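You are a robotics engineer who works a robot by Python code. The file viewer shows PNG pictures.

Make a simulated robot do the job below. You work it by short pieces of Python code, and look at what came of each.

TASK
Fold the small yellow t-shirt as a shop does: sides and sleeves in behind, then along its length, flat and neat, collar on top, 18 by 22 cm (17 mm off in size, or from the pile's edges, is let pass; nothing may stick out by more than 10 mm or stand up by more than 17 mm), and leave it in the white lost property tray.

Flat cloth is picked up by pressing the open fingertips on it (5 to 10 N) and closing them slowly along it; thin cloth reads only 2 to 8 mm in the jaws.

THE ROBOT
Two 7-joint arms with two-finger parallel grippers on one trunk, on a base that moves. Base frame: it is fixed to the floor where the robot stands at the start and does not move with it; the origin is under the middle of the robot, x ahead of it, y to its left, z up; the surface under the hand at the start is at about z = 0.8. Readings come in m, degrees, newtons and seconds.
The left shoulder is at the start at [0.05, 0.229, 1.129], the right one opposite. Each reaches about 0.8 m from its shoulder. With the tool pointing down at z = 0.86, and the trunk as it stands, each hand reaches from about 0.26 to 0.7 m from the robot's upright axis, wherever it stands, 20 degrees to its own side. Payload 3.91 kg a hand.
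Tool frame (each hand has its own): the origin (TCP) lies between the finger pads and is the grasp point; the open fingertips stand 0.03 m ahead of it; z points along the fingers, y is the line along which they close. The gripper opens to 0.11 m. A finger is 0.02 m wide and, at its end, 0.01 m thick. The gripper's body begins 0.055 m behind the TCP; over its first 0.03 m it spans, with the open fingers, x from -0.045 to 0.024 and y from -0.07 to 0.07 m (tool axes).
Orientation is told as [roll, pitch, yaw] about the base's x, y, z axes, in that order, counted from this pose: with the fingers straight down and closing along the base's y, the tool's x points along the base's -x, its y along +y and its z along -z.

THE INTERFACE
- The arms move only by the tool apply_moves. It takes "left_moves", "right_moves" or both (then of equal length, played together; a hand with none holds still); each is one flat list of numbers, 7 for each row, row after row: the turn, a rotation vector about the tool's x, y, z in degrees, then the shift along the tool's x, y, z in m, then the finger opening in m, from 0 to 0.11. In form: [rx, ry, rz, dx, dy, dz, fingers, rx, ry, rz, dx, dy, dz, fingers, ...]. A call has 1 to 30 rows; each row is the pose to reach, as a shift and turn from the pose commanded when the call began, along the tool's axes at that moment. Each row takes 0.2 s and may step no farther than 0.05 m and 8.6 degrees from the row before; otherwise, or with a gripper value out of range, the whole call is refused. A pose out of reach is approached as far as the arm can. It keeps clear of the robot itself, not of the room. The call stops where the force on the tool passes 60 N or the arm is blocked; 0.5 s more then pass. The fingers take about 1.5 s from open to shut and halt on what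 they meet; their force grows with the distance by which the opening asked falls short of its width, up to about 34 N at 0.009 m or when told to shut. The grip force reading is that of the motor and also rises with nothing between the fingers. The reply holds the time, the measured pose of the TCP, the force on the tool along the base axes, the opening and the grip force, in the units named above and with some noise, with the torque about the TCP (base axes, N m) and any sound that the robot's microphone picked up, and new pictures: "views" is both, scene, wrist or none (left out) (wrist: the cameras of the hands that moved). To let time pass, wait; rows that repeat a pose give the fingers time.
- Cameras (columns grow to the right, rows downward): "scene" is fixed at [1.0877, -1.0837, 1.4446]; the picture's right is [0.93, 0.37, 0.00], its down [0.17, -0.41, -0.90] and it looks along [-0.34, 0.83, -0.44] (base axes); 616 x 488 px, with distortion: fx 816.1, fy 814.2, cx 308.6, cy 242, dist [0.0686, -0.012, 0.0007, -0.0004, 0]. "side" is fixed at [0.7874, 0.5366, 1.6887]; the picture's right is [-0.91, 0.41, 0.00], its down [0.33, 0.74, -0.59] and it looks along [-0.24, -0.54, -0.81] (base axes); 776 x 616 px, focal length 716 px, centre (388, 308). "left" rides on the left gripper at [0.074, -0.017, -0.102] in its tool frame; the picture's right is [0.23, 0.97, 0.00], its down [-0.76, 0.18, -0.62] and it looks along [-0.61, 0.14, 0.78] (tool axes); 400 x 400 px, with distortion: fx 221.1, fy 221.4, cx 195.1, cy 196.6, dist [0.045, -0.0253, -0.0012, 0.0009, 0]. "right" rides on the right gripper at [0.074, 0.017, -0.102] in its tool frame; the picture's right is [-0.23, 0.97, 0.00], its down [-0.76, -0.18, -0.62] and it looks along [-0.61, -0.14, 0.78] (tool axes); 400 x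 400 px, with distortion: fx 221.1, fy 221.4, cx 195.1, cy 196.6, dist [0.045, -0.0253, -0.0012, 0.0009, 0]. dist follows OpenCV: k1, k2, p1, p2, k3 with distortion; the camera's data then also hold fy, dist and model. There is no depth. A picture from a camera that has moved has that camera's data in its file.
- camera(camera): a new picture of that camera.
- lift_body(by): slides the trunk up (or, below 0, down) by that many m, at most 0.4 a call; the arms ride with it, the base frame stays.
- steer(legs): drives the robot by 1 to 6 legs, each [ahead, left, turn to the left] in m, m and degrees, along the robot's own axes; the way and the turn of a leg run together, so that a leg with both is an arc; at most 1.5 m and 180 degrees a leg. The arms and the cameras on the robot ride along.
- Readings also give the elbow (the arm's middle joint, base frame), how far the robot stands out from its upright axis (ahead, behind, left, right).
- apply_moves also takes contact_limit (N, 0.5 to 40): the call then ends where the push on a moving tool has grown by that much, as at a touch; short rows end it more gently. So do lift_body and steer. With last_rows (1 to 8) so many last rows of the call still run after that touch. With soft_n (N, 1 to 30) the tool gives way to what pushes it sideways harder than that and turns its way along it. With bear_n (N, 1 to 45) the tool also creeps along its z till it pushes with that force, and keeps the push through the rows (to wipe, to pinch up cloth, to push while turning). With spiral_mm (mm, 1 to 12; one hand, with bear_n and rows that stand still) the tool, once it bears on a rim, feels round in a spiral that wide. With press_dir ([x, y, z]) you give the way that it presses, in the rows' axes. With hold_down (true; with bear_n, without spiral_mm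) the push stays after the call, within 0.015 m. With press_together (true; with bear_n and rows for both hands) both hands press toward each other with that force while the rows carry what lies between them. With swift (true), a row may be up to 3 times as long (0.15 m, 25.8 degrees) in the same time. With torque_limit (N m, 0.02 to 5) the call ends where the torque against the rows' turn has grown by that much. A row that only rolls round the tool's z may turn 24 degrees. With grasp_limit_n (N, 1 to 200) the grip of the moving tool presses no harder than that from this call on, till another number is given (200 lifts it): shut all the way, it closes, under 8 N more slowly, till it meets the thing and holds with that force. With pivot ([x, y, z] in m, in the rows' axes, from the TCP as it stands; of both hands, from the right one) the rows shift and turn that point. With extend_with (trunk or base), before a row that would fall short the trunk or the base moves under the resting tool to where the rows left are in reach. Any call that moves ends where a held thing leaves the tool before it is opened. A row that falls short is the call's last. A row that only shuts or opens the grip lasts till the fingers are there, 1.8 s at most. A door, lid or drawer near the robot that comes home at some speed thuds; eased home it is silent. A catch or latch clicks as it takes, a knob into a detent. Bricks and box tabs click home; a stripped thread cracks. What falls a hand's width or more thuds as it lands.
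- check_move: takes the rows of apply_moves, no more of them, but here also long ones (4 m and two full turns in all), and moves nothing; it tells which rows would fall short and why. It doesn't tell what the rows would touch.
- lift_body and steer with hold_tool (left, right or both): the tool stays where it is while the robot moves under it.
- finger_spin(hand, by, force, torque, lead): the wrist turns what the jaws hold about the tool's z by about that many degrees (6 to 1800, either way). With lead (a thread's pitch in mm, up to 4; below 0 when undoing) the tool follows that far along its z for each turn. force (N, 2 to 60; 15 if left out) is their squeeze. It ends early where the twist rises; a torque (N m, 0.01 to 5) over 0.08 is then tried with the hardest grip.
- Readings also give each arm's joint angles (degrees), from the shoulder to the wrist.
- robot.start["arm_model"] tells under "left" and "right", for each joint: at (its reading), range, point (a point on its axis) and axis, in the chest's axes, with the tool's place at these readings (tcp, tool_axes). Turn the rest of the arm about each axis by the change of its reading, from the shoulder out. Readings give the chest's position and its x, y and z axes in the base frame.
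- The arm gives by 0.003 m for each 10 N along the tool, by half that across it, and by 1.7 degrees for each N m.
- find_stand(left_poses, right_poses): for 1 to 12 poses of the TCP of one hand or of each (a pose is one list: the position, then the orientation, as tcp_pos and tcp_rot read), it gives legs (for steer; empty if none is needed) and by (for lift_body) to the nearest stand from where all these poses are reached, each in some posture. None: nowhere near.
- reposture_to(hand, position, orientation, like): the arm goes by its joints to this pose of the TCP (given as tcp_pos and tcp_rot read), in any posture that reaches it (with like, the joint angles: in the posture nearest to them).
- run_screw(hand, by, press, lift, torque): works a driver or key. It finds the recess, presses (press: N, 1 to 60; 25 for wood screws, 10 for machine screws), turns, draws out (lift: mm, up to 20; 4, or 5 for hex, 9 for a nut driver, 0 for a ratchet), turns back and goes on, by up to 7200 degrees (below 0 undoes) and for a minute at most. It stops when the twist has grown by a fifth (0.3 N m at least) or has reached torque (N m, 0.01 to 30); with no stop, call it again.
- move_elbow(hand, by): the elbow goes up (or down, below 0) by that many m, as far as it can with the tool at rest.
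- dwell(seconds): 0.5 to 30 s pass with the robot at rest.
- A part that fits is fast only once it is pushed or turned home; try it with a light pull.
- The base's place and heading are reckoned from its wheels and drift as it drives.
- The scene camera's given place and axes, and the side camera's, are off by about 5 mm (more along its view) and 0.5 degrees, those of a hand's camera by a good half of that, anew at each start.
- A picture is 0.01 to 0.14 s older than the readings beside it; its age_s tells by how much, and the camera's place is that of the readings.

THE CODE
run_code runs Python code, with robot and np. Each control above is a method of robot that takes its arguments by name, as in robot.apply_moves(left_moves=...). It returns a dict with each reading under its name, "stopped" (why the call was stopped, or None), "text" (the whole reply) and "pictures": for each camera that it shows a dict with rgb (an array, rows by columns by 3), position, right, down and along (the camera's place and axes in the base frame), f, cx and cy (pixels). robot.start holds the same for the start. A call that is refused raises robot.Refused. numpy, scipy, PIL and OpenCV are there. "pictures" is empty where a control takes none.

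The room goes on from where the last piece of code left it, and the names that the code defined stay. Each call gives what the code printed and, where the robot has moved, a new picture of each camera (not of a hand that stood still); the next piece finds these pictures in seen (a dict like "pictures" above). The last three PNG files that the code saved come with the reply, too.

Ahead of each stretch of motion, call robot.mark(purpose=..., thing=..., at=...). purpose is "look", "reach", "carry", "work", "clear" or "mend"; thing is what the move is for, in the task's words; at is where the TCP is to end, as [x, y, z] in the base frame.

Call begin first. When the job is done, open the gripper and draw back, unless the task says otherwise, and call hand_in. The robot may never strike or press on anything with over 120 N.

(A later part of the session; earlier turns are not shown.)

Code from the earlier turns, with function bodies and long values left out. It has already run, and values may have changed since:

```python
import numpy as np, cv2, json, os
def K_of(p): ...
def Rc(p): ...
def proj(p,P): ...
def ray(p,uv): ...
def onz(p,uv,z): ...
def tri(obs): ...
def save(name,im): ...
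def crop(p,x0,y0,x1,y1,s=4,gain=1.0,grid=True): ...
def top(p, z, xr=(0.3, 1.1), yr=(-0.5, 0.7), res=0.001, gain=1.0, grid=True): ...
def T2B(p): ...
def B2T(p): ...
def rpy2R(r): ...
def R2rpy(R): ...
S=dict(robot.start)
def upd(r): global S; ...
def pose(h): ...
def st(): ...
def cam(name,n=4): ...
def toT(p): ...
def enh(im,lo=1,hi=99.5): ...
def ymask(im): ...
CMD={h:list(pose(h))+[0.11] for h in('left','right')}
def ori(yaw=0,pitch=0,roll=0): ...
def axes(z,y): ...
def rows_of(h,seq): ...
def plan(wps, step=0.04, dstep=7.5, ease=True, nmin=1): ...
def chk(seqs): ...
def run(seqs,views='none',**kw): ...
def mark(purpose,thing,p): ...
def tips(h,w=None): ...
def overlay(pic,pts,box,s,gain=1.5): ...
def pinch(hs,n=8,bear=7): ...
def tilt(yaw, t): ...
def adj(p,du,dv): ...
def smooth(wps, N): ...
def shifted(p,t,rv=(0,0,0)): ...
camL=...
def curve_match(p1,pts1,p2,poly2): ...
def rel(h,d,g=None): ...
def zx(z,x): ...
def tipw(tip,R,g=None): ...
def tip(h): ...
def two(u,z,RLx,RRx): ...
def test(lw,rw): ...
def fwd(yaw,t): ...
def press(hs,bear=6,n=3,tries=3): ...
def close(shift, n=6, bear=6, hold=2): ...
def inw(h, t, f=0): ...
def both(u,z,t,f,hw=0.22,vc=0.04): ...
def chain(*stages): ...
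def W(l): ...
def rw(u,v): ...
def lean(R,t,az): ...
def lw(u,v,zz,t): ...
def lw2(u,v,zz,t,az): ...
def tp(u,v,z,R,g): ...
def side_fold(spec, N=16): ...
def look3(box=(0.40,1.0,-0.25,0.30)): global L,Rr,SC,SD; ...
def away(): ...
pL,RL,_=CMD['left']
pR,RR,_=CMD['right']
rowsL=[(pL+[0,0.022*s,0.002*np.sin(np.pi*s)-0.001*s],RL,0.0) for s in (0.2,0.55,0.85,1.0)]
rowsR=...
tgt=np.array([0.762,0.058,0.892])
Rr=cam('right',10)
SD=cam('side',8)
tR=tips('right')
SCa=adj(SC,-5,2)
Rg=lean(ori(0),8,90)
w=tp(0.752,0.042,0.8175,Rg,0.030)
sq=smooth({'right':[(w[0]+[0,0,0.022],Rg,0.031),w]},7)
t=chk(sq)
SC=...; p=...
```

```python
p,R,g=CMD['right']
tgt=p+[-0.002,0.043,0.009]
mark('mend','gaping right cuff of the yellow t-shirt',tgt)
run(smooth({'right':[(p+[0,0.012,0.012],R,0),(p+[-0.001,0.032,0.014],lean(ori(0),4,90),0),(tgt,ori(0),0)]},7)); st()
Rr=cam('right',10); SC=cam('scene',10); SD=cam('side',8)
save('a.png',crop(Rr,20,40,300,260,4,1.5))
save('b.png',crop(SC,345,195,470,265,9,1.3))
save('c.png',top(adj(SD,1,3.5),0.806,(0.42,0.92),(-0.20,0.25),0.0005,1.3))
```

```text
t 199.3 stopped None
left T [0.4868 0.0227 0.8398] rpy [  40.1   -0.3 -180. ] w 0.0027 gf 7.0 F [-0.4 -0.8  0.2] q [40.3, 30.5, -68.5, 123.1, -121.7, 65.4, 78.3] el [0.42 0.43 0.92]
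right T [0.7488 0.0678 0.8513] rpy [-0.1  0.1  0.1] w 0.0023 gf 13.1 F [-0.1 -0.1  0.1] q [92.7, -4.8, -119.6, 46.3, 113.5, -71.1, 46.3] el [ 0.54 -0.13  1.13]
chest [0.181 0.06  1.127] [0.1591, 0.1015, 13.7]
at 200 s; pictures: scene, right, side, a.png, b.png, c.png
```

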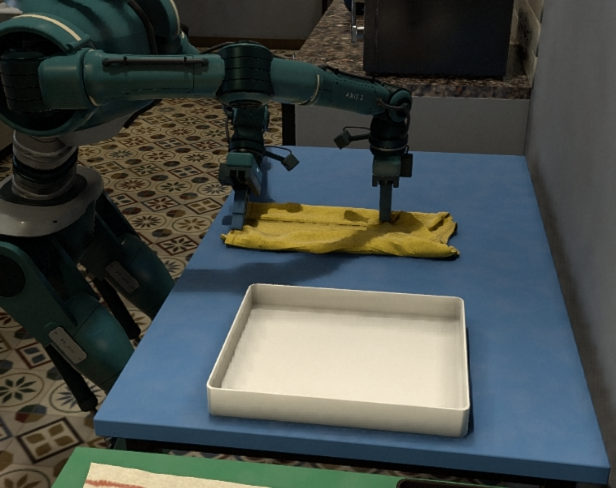

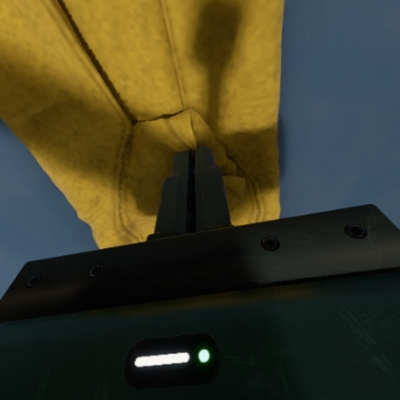

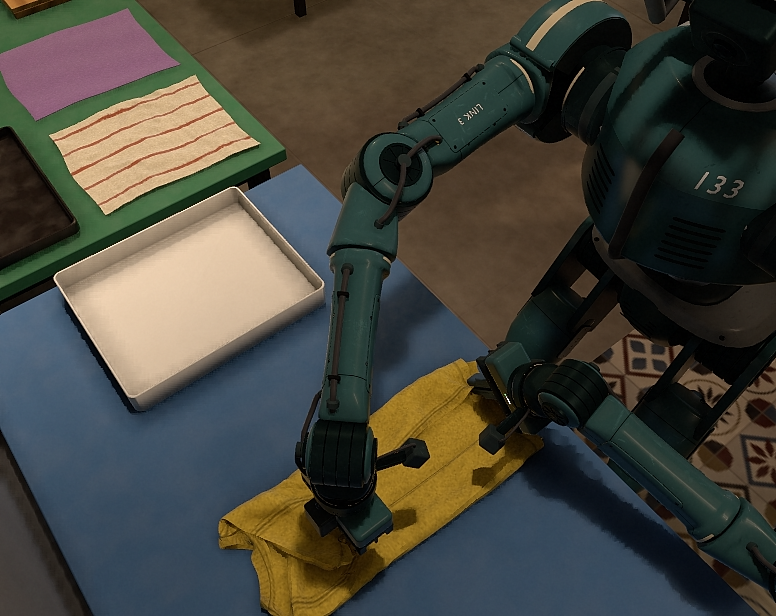

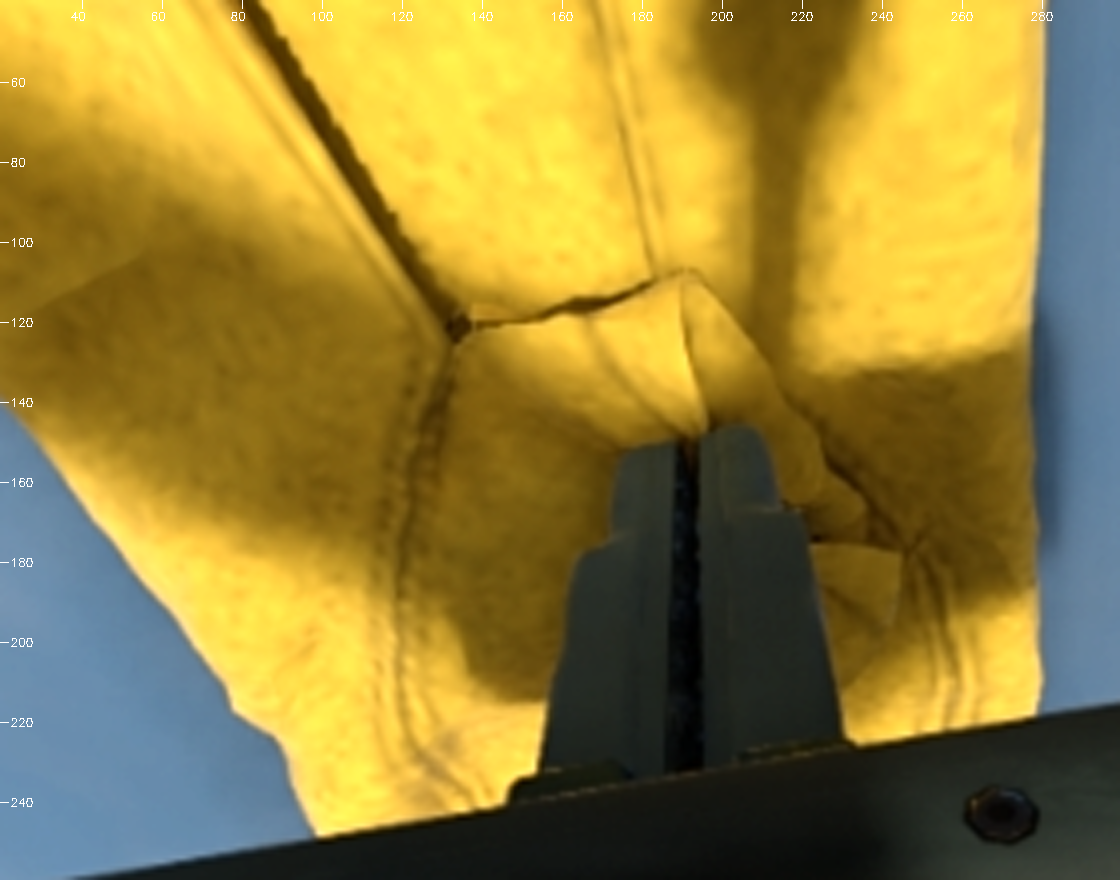

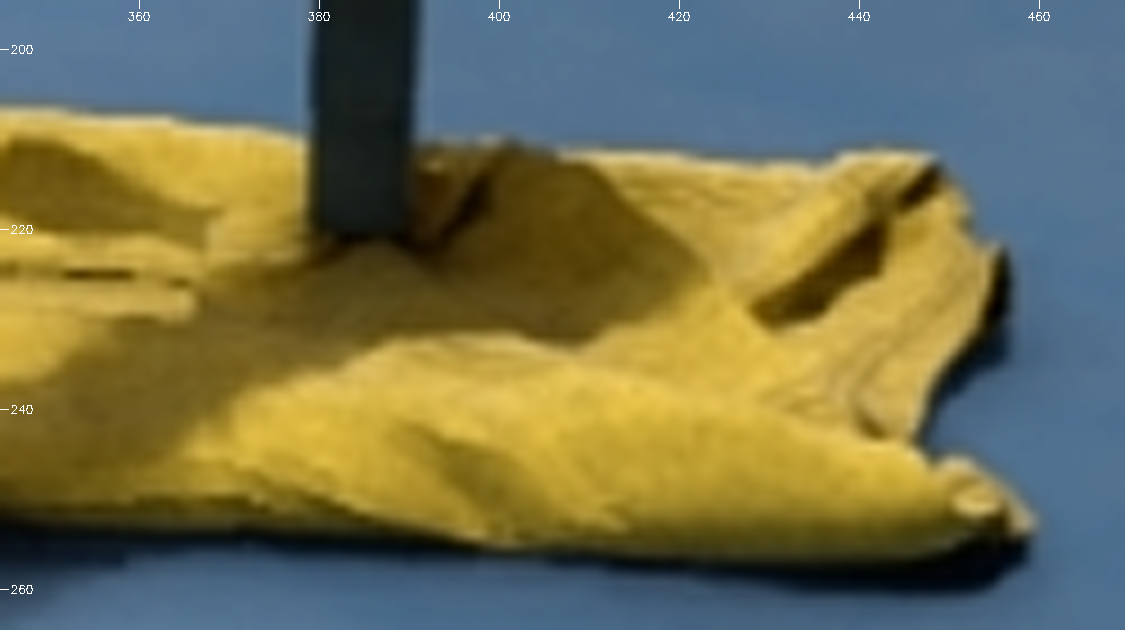

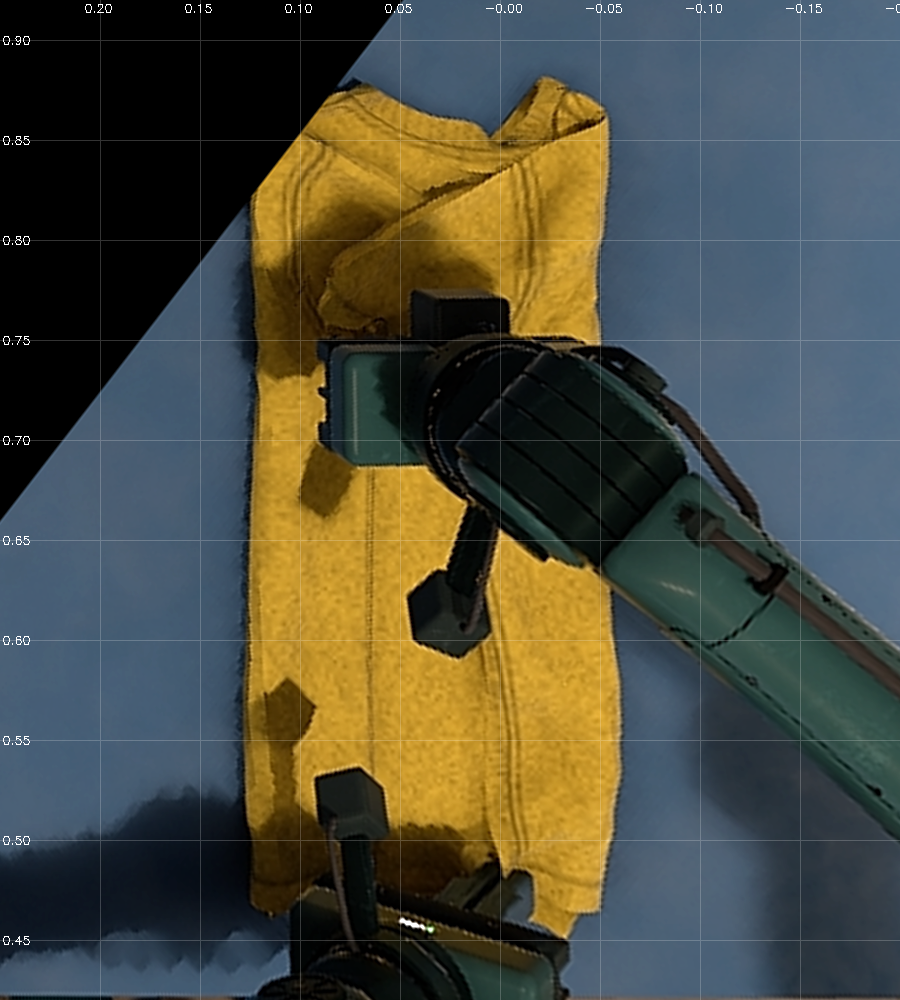

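```python
print({h:[j['range'] for j in robot.start['arm_model'][h]['joints']] if 'joints' in robot.start['arm_model'][h] else robot.start['arm_model'][h] for h in ('left',)})
pR,RR,_=CMD['right']; pL,RL,_=CMD['left']; yL=RL[:,1]
rel_rows={'left':[(pL,RL,0.0),(pL+yL*0.005,RL,0.012),(pL+yL*0.010,RL,0.022),(pL+yL*0.010,RL,0.022),(pL+yL*0.010+[0,0.008,0.002],RL,0.022),(pL+yL*0.010+[0,0.022,0.008],RL,0.022)],
          'right':[(pR+[0,0.002,-0.005],RR,0.0),(pR+[0,0.008,-0.006],RR,0.012),(pR+[0,0.013,-0.006],RR,0.022),(pR+[0,0.014,-0.005],RR,0.022),(pR+[0,0.019,0.0],RR,0.022),(pR+[0,0.023,0.012],RR,0.022)]}
def away():
    pr=CMD['right'][0]; pl=CMD['left'][0]
    return plan({'left':[(pl+[0,0.025,0.03],lean(ori(180),32,-90),0.026),((0.485,0.10,0.90),lean(ori(205),12,-90),0.04),((0.48,0.115,0.90),ori(235),0.045)],
                 'right':[(pr+[0,0.0,0.025],RR,0.026),((0.755,0.05,0.905),RR,0.035),((0.76,0.0,0.91),RR,0.04)]},step=0.035,dstep=7)
sq=chain(lambda:rel_rows,away); t=chk(sq); print(len(sq['left']),t[:500])
if 'every row' in t:
    mark('clear','right side and sleeve of the yellow t-shirt',(0.76,0.0,0.91))
    run(sq); st()
    Rr=cam('right',10); SC=cam('scene',10); SD=cam('side',8); L=camL(5)
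    save('a.png',crop(Rr,80,20,360,240,4,1.4))
    save('b.png',crop(SC,210,185,480,275,5,1.2))
    save('c.png',top(adj(SD,1,3.5),0.806,(0.42,0.92),(-0.20,0.25),0.0005,1.3))
```

```text
{'left': {'at': [111.16, 43.02, -83.22, 110.81, -67.83, 103.26, -108.76], 'range': [[-66.0, 170.0], [-23.0, 147.0], [-147.0, 147.0], [2.0, 144.0], [-164.0, 164.0], [-115.0, 115.0], [-172.0, 172.0]], 'point': [[0.05, 0.1646, 0.0], [0.05, 0.229, 0.0], [0.1134, 0.2924, 0.0245], [0.2732, 0.426, 0.0889], [0.3197, 0.3451, 0.1192], [0.3826, 0.1572, 0.1677], [0.3831, 0.1569, 0.1127]], 'axis': [[0.0, -1.0, 0.0], [-0.361, 0.0, 0.9326], [-0.6819, -0.6822, -0.2639], [0.4336, -0.0863, -0.897], [-0.3084, 0.9211, -0.2377], [0.9477, 0.3191, 0.0067], [-0.0091, 0.006, 0.9999]], 'slides': [False, False, False, False, False, False, False], 'tcp': [0.3843, 0.1561, -0.0223], 'tool_axes': [[-1.0, 0.0028, -0.0091], [0.0028, 1.0, -0.006], [0.0091, -0.006, -0.9999]]}}
18 every row is in reach
t 203.7 stopped None
left T [0.4807 0.1157 0.8974] rpy [ 2.00e-01 -1.00e-01 -1.25e+02] w 0.0449 gf 0.0 F [ 0.1 -0.5  0.2] q [69.7, 26.9, -80.1, 127.4, -104.4, 101.0, 152.5] el [0.5  0.41 1.03]
right T [7.592e-01 7.000e-04 9.072e-01] rpy [-0.1 -0.1  0.1] w 0.0386 gf 0.1 F [-0.2  0.4  0.1] q [100.4, 6.4, -119.4, 56.8, 114.9, -73.1, 43.8] el [ 0.54 -0.19  1.18]
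chest [0.181 0.06  1.13 ] [0.1591, 0.1015, 13.7]
at 204 s; pictures: scene, right, left, side, a.png, b.png, c.png
```

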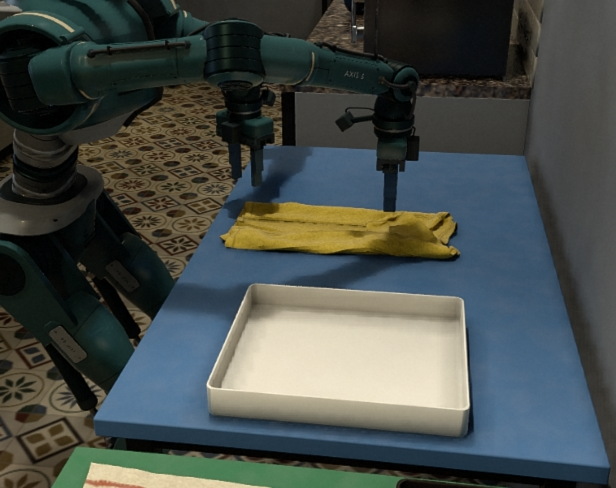

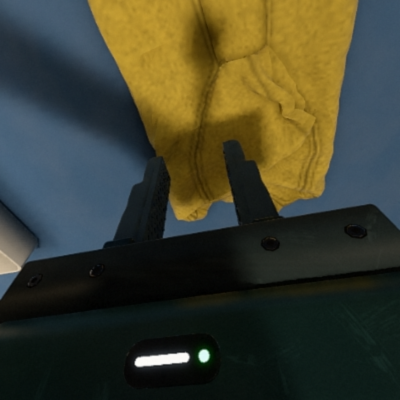

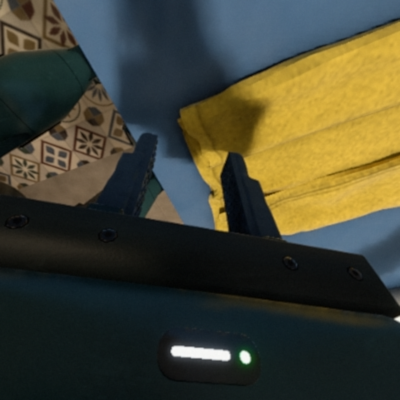

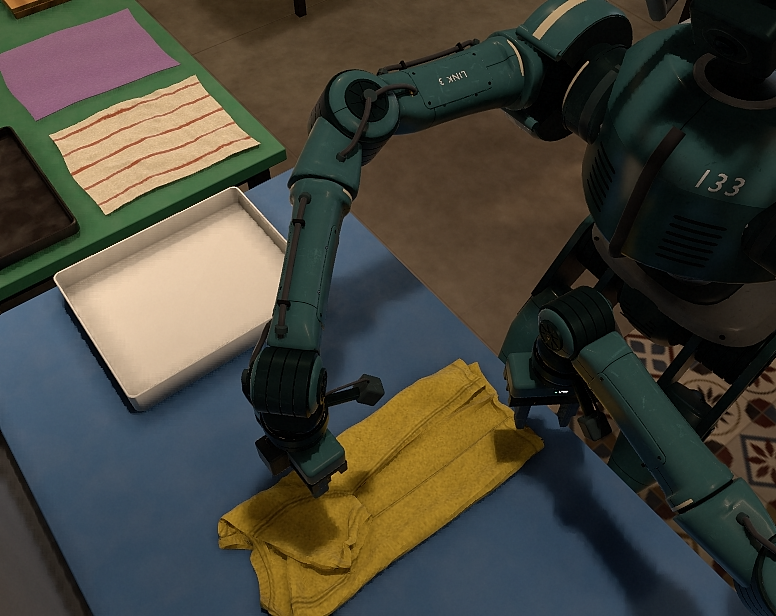

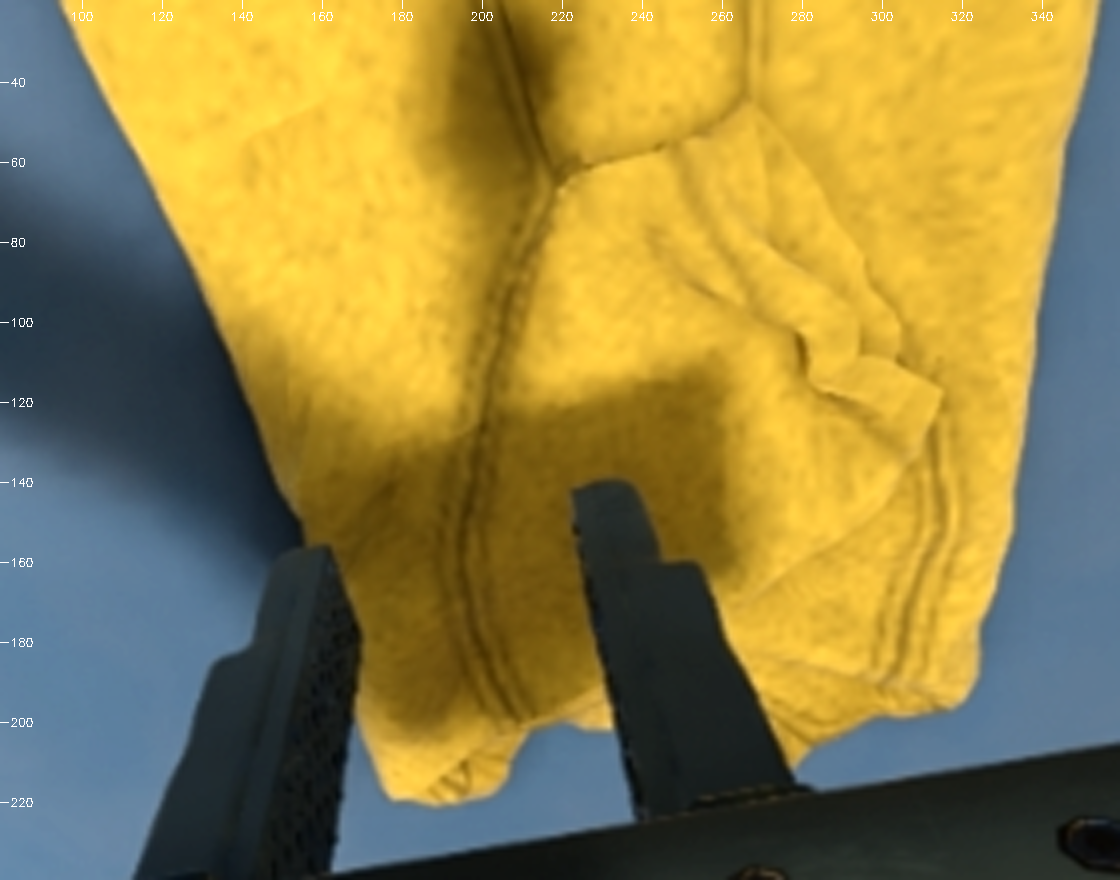

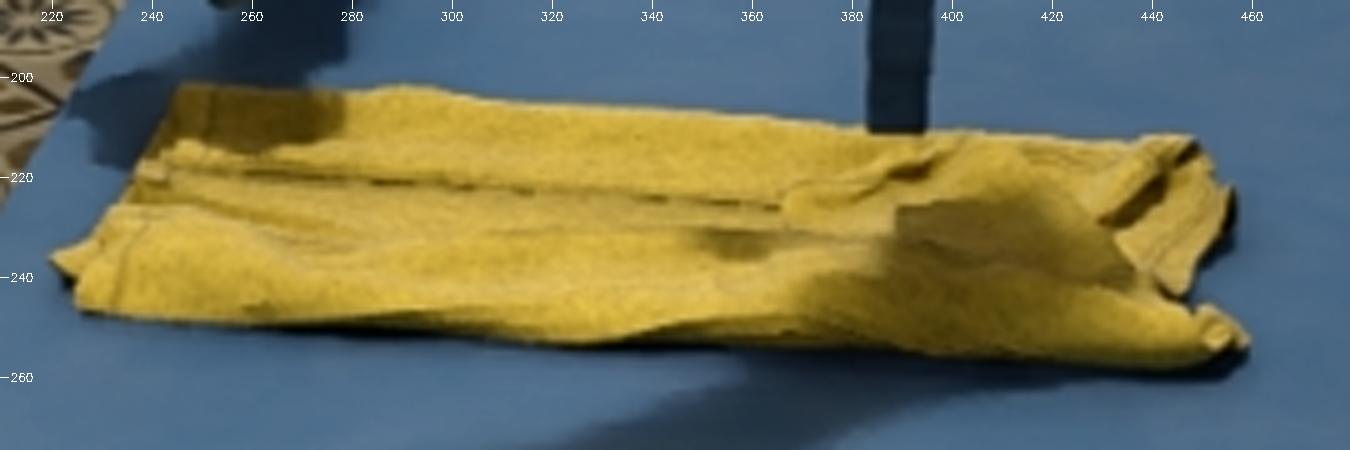

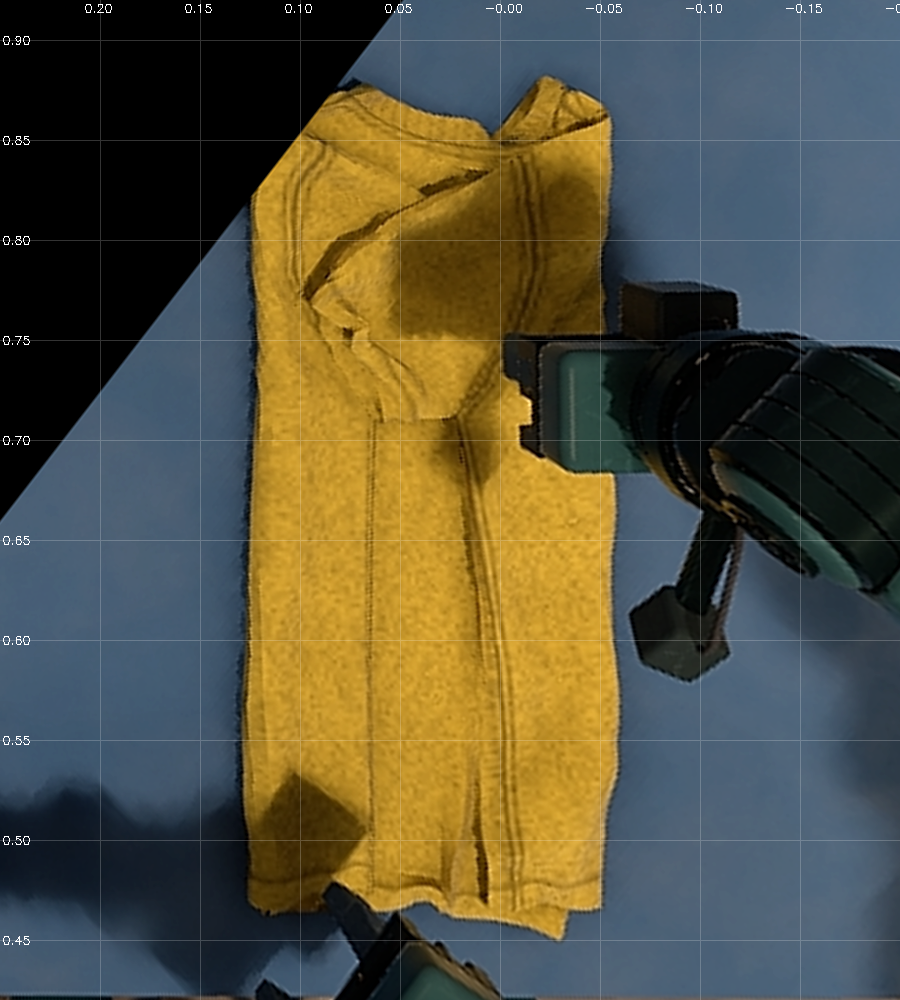

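```python
SDo=adj(SD,1,3.5)
ims=[]
for z in (0.806,0.818):
    a=np.array(top(Rr,z,(0.66,0.89),(-0.08,0.14),0.0005,1.3))[:460,:440]; b=np.array(top(SDo,z,(0.66,0.89),(-0.08,0.14),0.0005,1.5))[:460,:440]
    ims.append(np.hstack([a,b]))
save('a.png',np.vstack(ims))
save('b.png',crop(SD,205,440,425,616,5,1.6))
save('c.png',top(L,0.808,(0.42,0.62),(-0.08,0.16),0.00025,1.1))
```

```text
at 204 s; pictures: a.png, b.png, c.png
```

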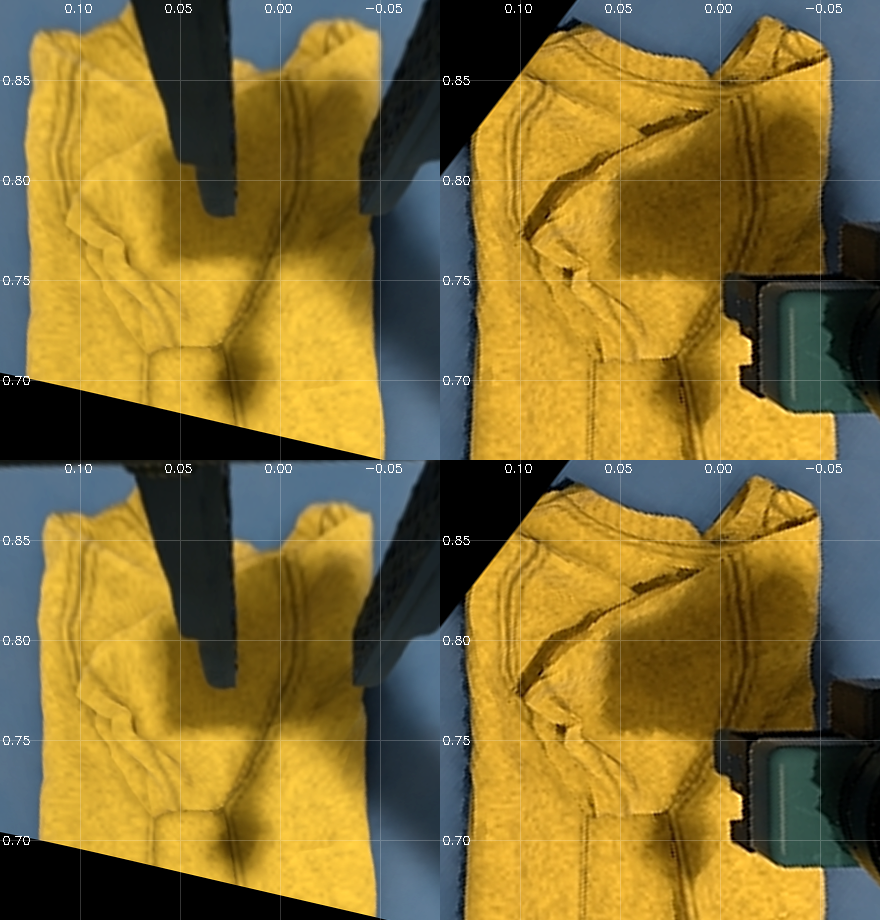

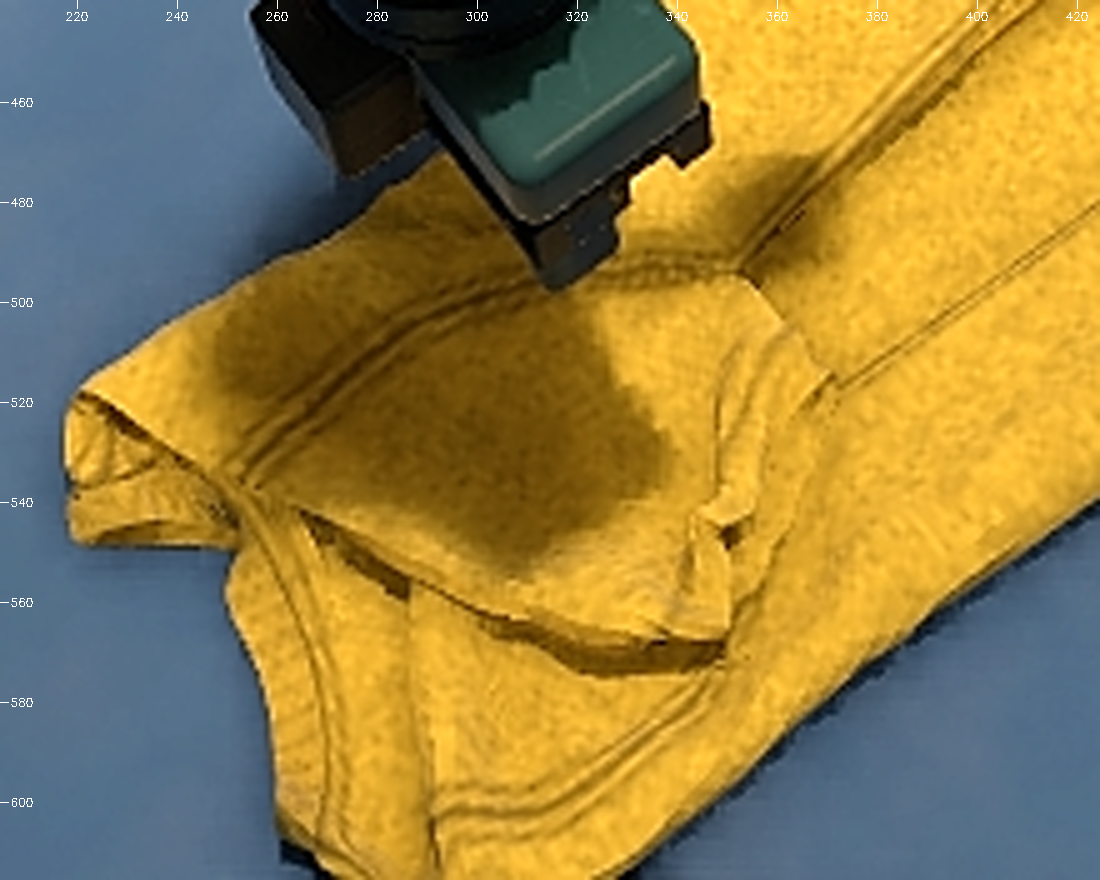

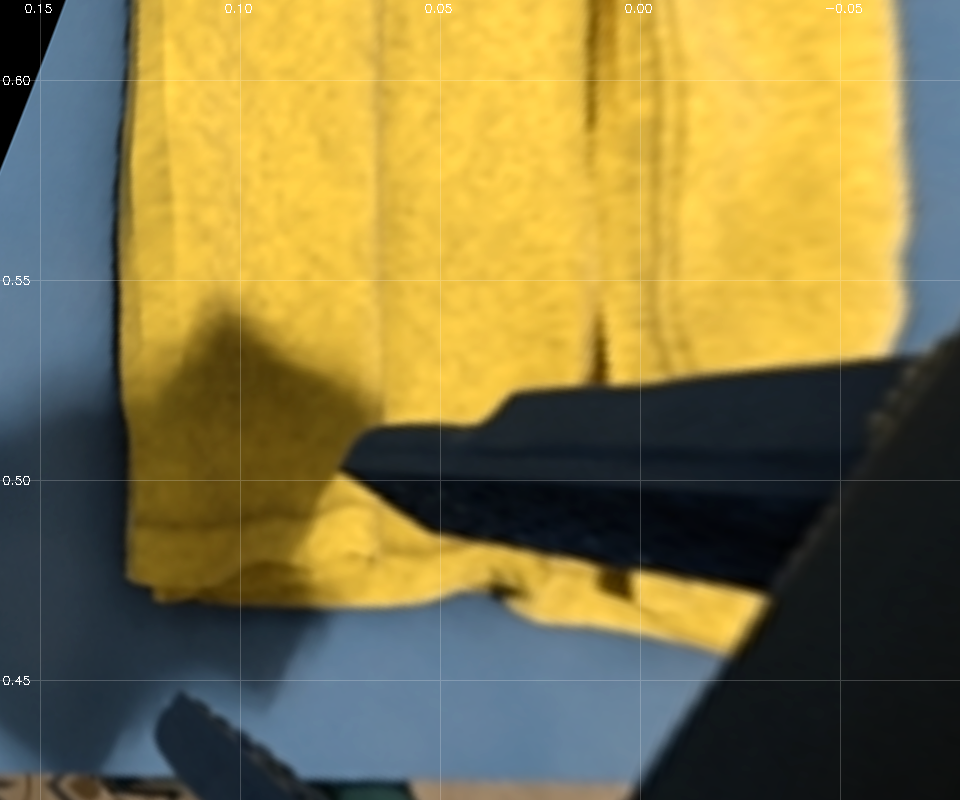

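```python
def O(h,yaw,f=0,i=0):
    R=ori(yaw)
    if i: R=lean(R,i,-90 if h=='left' else 90)
    if f: R=lean(R,f,0)
    return R
def keyseq(keys,vL=0.106,vR=-0.033):
    # keys: (u,z,yawL,yawR,f,i,g)
    return {'left':[tp(u,vL,z+0.005,O('left',yl,f,i),g) for u,z,yl,yr,f,i,g in keys],'right':[tp(u,vR,z,O('right',yr,f,i),g) for u,z,yl,yr,f,i,g in keys]}
def test(keys,pre=None,**kw):
    ks=keyseq(keys,**kw)
    if pre: ks={h:pre[h]+ks[h] for h in ks}
    return chk(ks)
preA={'left':[((0.48,0.115,0.90),ori(240),0.045)],'right':[((0.62,-0.06,0.91),ori(55),0.045)]}
A=[(0.468,0.86,250,110,4,0,0.045),(0.468,0.802,250,110,4,0,0.045),(0.49,0.802,250,110,4,0,0.0),(0.49,0.90,250,105,0,0,0),(0.52,0.98,250,100,0,0,0),(0.62,0.97,262,95,0,0,0),(0.72,0.90,270,90,-5,0,0),(0.76,0.83,270,90,-10,0,0),(0.78,0.803,270,90,-6,0,0.045)]
print(test(A,preA)[:900]); print()
A2=A+[(0.76,0.90,270,90,0,0,0),(0.70,1.0,270,90,0,0,0),(0.68,1.08,270,90,10,0,0),(0.76,1.0,270,90,15,0,0),(0.69,0.89,270,90,20,0,0),(0.63,0.82,270,90,25,0,0)]
print(test(A2,preA)[:900]); print()
preB={'left':[((0.48,0.13,0.90),ori(160),0.045)],'right':[((0.62,-0.06,0.91),ori(45),0.045)]}
for i in (0,4,7):
    B=[(u,z,90,90,f,i,g) for u,z,yl,yr,f,_,g in A2]
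    print(i,test(B,preB)[:900]); print()
```

```text
every row is in reach

every row is in reach

0 every row is in reach

4 every row is in reach

7 every row is in reach
at 204 s; pictures: scene, side
```

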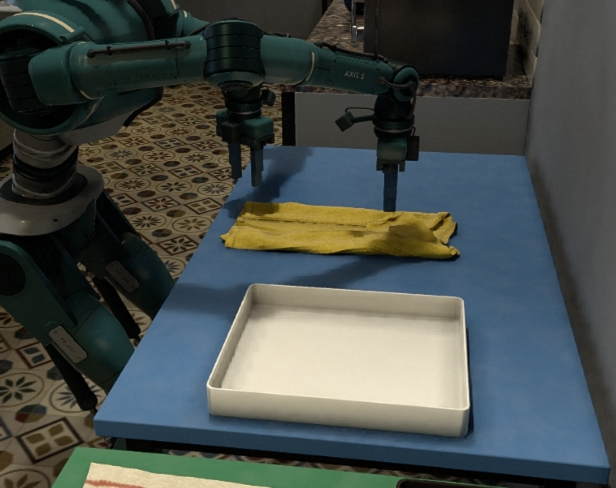

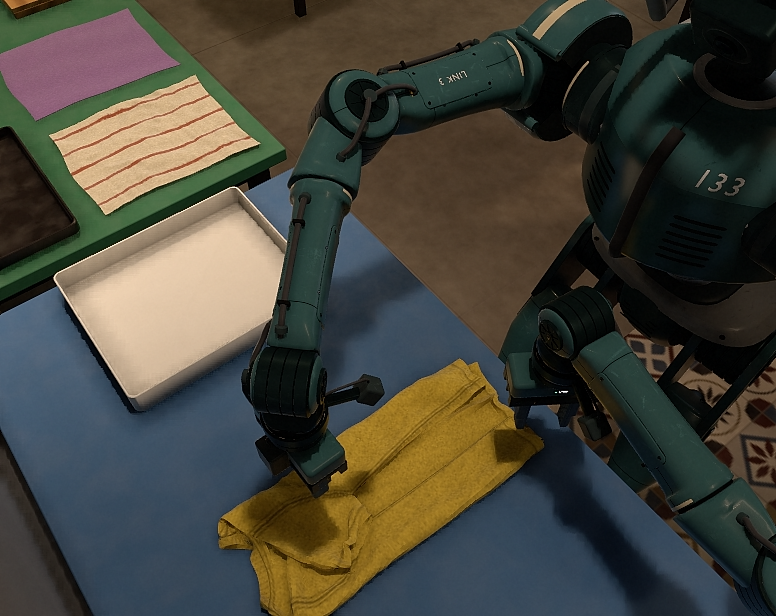

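```python
RL_=lean(ori(250),4,-20); RR_=lean(ori(110),4,20)
def pinchpose(h,face,R,w,z):
    d=R[:,1]*(1 if h=='left' else -1); d=d*np.array([1,1,0])
    c=np.array([face[0],face[1],z])-d*w/2
    return tp(c[0],c[1],z,R,w)
wl=pinchpose('left',(0.495,0.106),RL_,0.044,0.842); wr=pinchpose('right',(0.492,-0.028),RR_,0.054,0.838)
sq=plan({'left':[((0.478,0.116,0.893),ori(240),0.044),((0.474,0.115,0.885),lean(ori(247),3,-20),0.044),wl],
         'right':[((0.66,-0.04,0.912),ori(40),0.045),((0.52,-0.045,0.90),ori(95),0.054),wr]},step=0.035,dstep=7.5)
t=chk(sq); print(len(sq['left']),t[:400])
if 'every row' in t:
    mark('reach','hem corners of the yellow t-shirt',wr[0])
    run(sq); st()
    Rr=cam('right',6); L=camL(6); SC=cam('scene',4)
    a=np.array(top(L,0.809,(0.42,0.56),(-0.08,0.16),0.0003,1.2)); b=np.array(top(Rr,0.805,(0.42,0.56),(-0.08,0.16),0.0003,1.3))
    save('a.png',np.vstack([a,b]))
    save('b.png',np.hstack([np.array(crop(L,60,20,340,240,3,1.2)),np.array(crop(Rr,60,20,340,240,3,1.3))]))
    print(tips('left').round(3),tips('right').round(3))
```

```text
16 every row is in reach
t 207.5 stopped None
left T [0.4731 0.1148 0.8693] rpy [ 3.9e+00  1.0e-01 -1.1e+02] w 0.0449 gf 0.1 F [ 0.3 -0.6  0.3] q [65.1, 27.5, -82.8, 130.0, -114.0, 99.6, 168.6] el [0.49 0.41 1.01]
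right T [ 0.4636 -0.038   0.8655] rpy [ -4.   -0.2 110. ] w 0.0538 gf 0.0 F [-0.3  0.3 -0.2] q [107.7, 27.8, -124.7, 136.3, 77.3, -60.4, -1.9] el [ 0.5 -0.3  1.2]
chest [0.181 0.06  1.129] [0.1591, 0.1015, 13.7]
[[0.451 0.112 0.838]
 [0.457 0.131 0.838]
 [0.441 0.116 0.837]
 [0.448 0.135 0.837]
 [0.493 0.097 0.841]
 [0.5   0.116 0.841]
 [0.502 0.094 0.842]
 [0.509 0.112 0.842]] [[ 0.487 -0.019  0.837]
 [ 0.494 -0.037  0.837]
 [ 0.497 -0.015  0.838]
 [ 0.504 -0.034  0.838]
 [ 0.437 -0.037  0.834]
 [ 0.444 -0.056  0.834]
 [ 0.428 -0.04   0.833]
 [ 0.434 -0.059  0.833]]
at 208 s; pictures: scene, right, left, side, a.png, b.png
```

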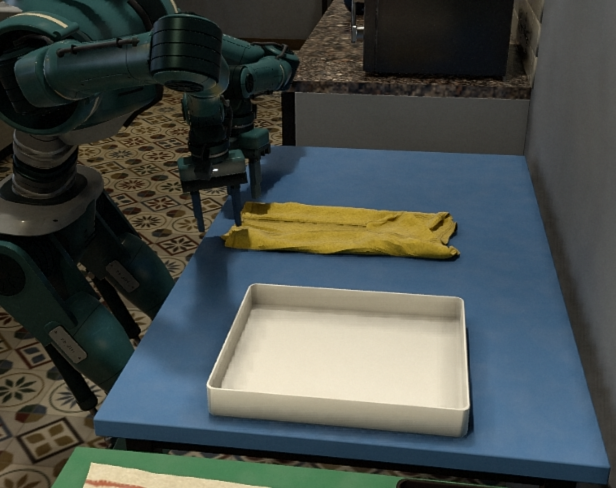

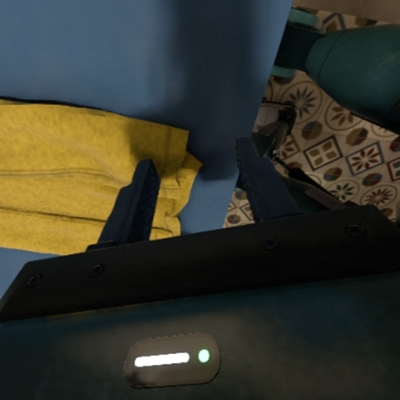

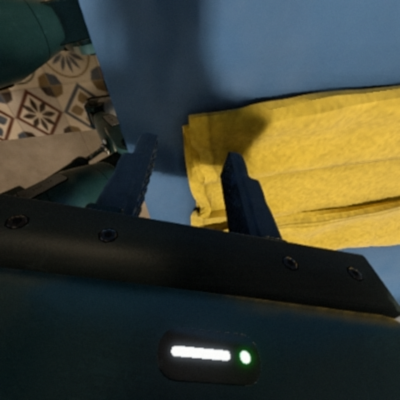

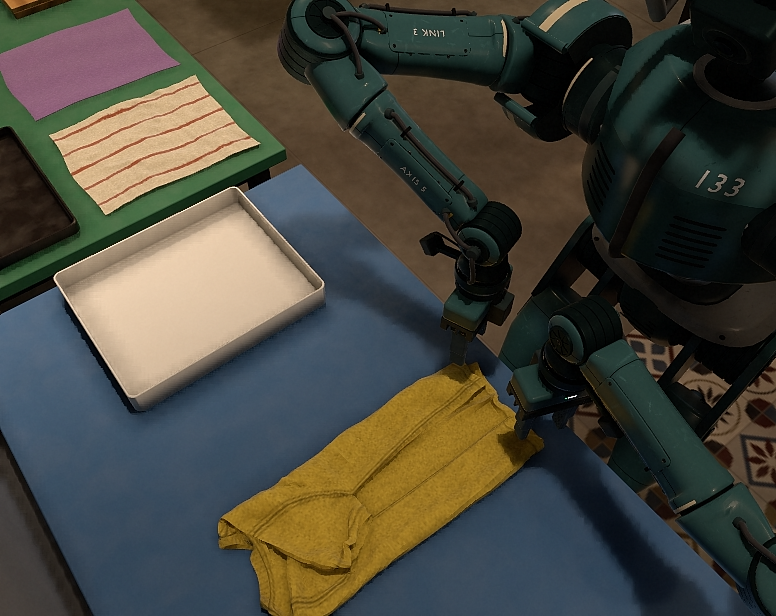

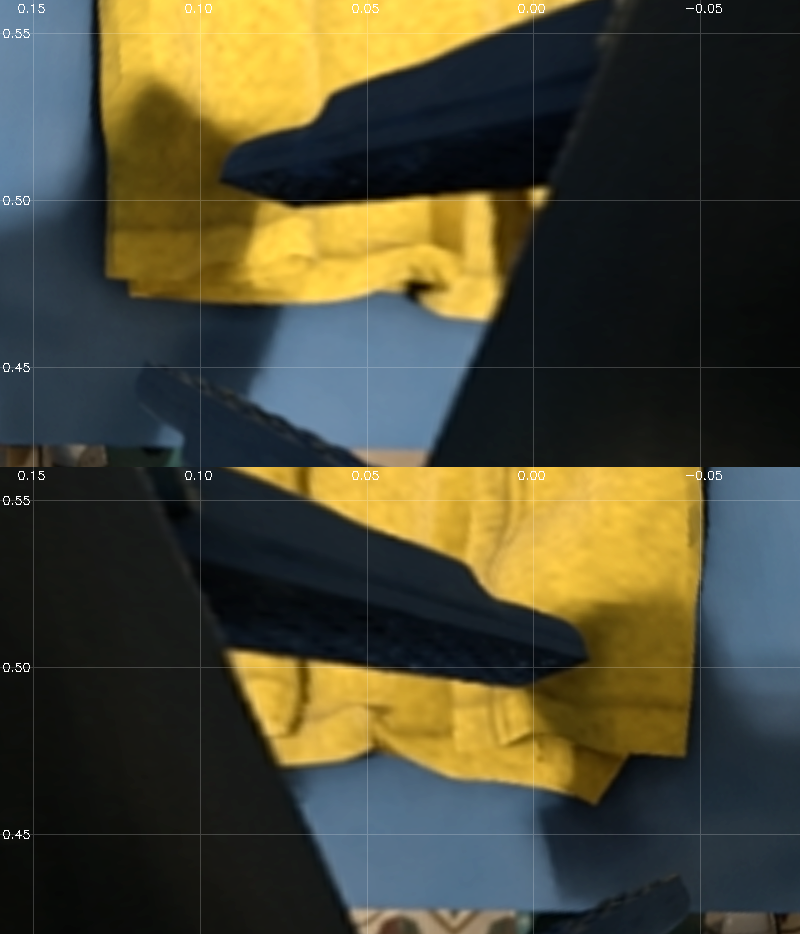

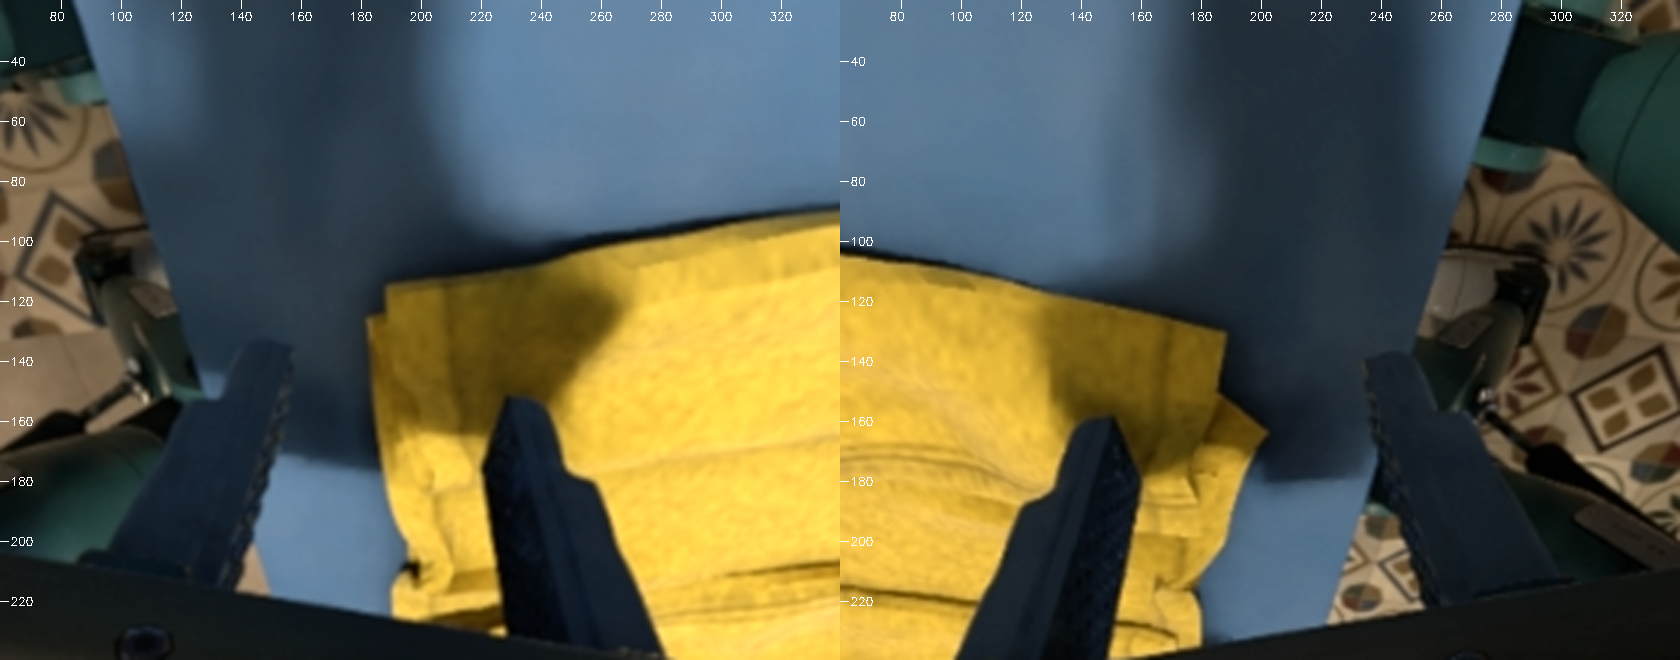

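```python
st()
wl=pinchpose('left',(0.500,0.107),RL_,0.043,0.8115); wr=pinchpose('right',(0.498,-0.026),RR_,0.051,0.8065)
sq=smooth({'left':[wl],'right':[wr]},5)
t=chk(sq); print(t[:300])
if 'every row' in t:
    mark('reach','hem corners of the yellow t-shirt',wr[0])
    run(sq); press(['left','right'],5,3)
    L1=camL(3); R1=cam('right',3)
    close({'left':0.020,'right':-0.024},n=5,bear=5,hold=1); st()
    Rr=cam('right',6); L=camL(6); SC=cam('scene',6)
    save('a.png',np.hstack([np.array(crop(L1,100,80,300,240,4,1.4)),np.array(crop(R1,90,80,290,240,4,1.5))]))
    save('b.png',np.hstack([np.array(crop(L,100,80,300,240,4,1.4)),np.array(crop(Rr,90,80,290,240,4,1.5))]))
    save('c.png',crop(SC,200,185,330,275,8,1.3))
```

```text
t 207.5 stopped None
left T [0.4731 0.1148 0.8693] rpy [ 3.9e+00  1.0e-01 -1.1e+02] w 0.0449 gf 0.1 F [ 0.3 -0.6  0.3] q [65.1, 27.5, -82.8, 130.0, -114.0, 99.6, 168.6] el [0.49 0.41 1.01]
right T [ 0.4636 -0.038   0.8655] rpy [ -4.   -0.2 110. ] w 0.0538 gf 0.0 F [-0.3  0.3 -0.2] q [107.7, 27.8, -124.7, 136.3, 77.3, -60.4, -1.9] el [ 0.5 -0.3  1.2]
chest [0.181 0.06  1.129] [0.1591, 0.1015, 13.7]
every row is in reach
press {'left': (np.float64(0.8364), array([-0.2, -0. ,  3.9])), 'right': (np.float64(0.8306), array([ 0. , -0.8,  4. ]))}
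t 211.6 stopped None
left T [0.4971 0.1085 0.8379] rpy [   4.    -0.3 -110. ] w 0.0035 gf 33.6 F [-1.1  0.3  5.9] q [62.8, 27.3, -84.9, 123.3, -118.2, 95.2, 163.1] el [0.48 0.41 1.  ]
right T [ 0.4936 -0.0269  0.8318] rpy [-4.100e+00 -1.000e-01  1.099e+02] w 0.0031 gf 7.7 F [-1.4 -0.3  3.6] q [102.3, 25.0, -126.1, 127.6, 74.9, -58.3, -5.6] el [ 0.51 -0.29  1.18]
chest [0.181 0.06  1.129] [0.1591, 0.1015, 13.7]
at 212 s; pictures: scene, right, left, side, a.png, b.png, c.png
```

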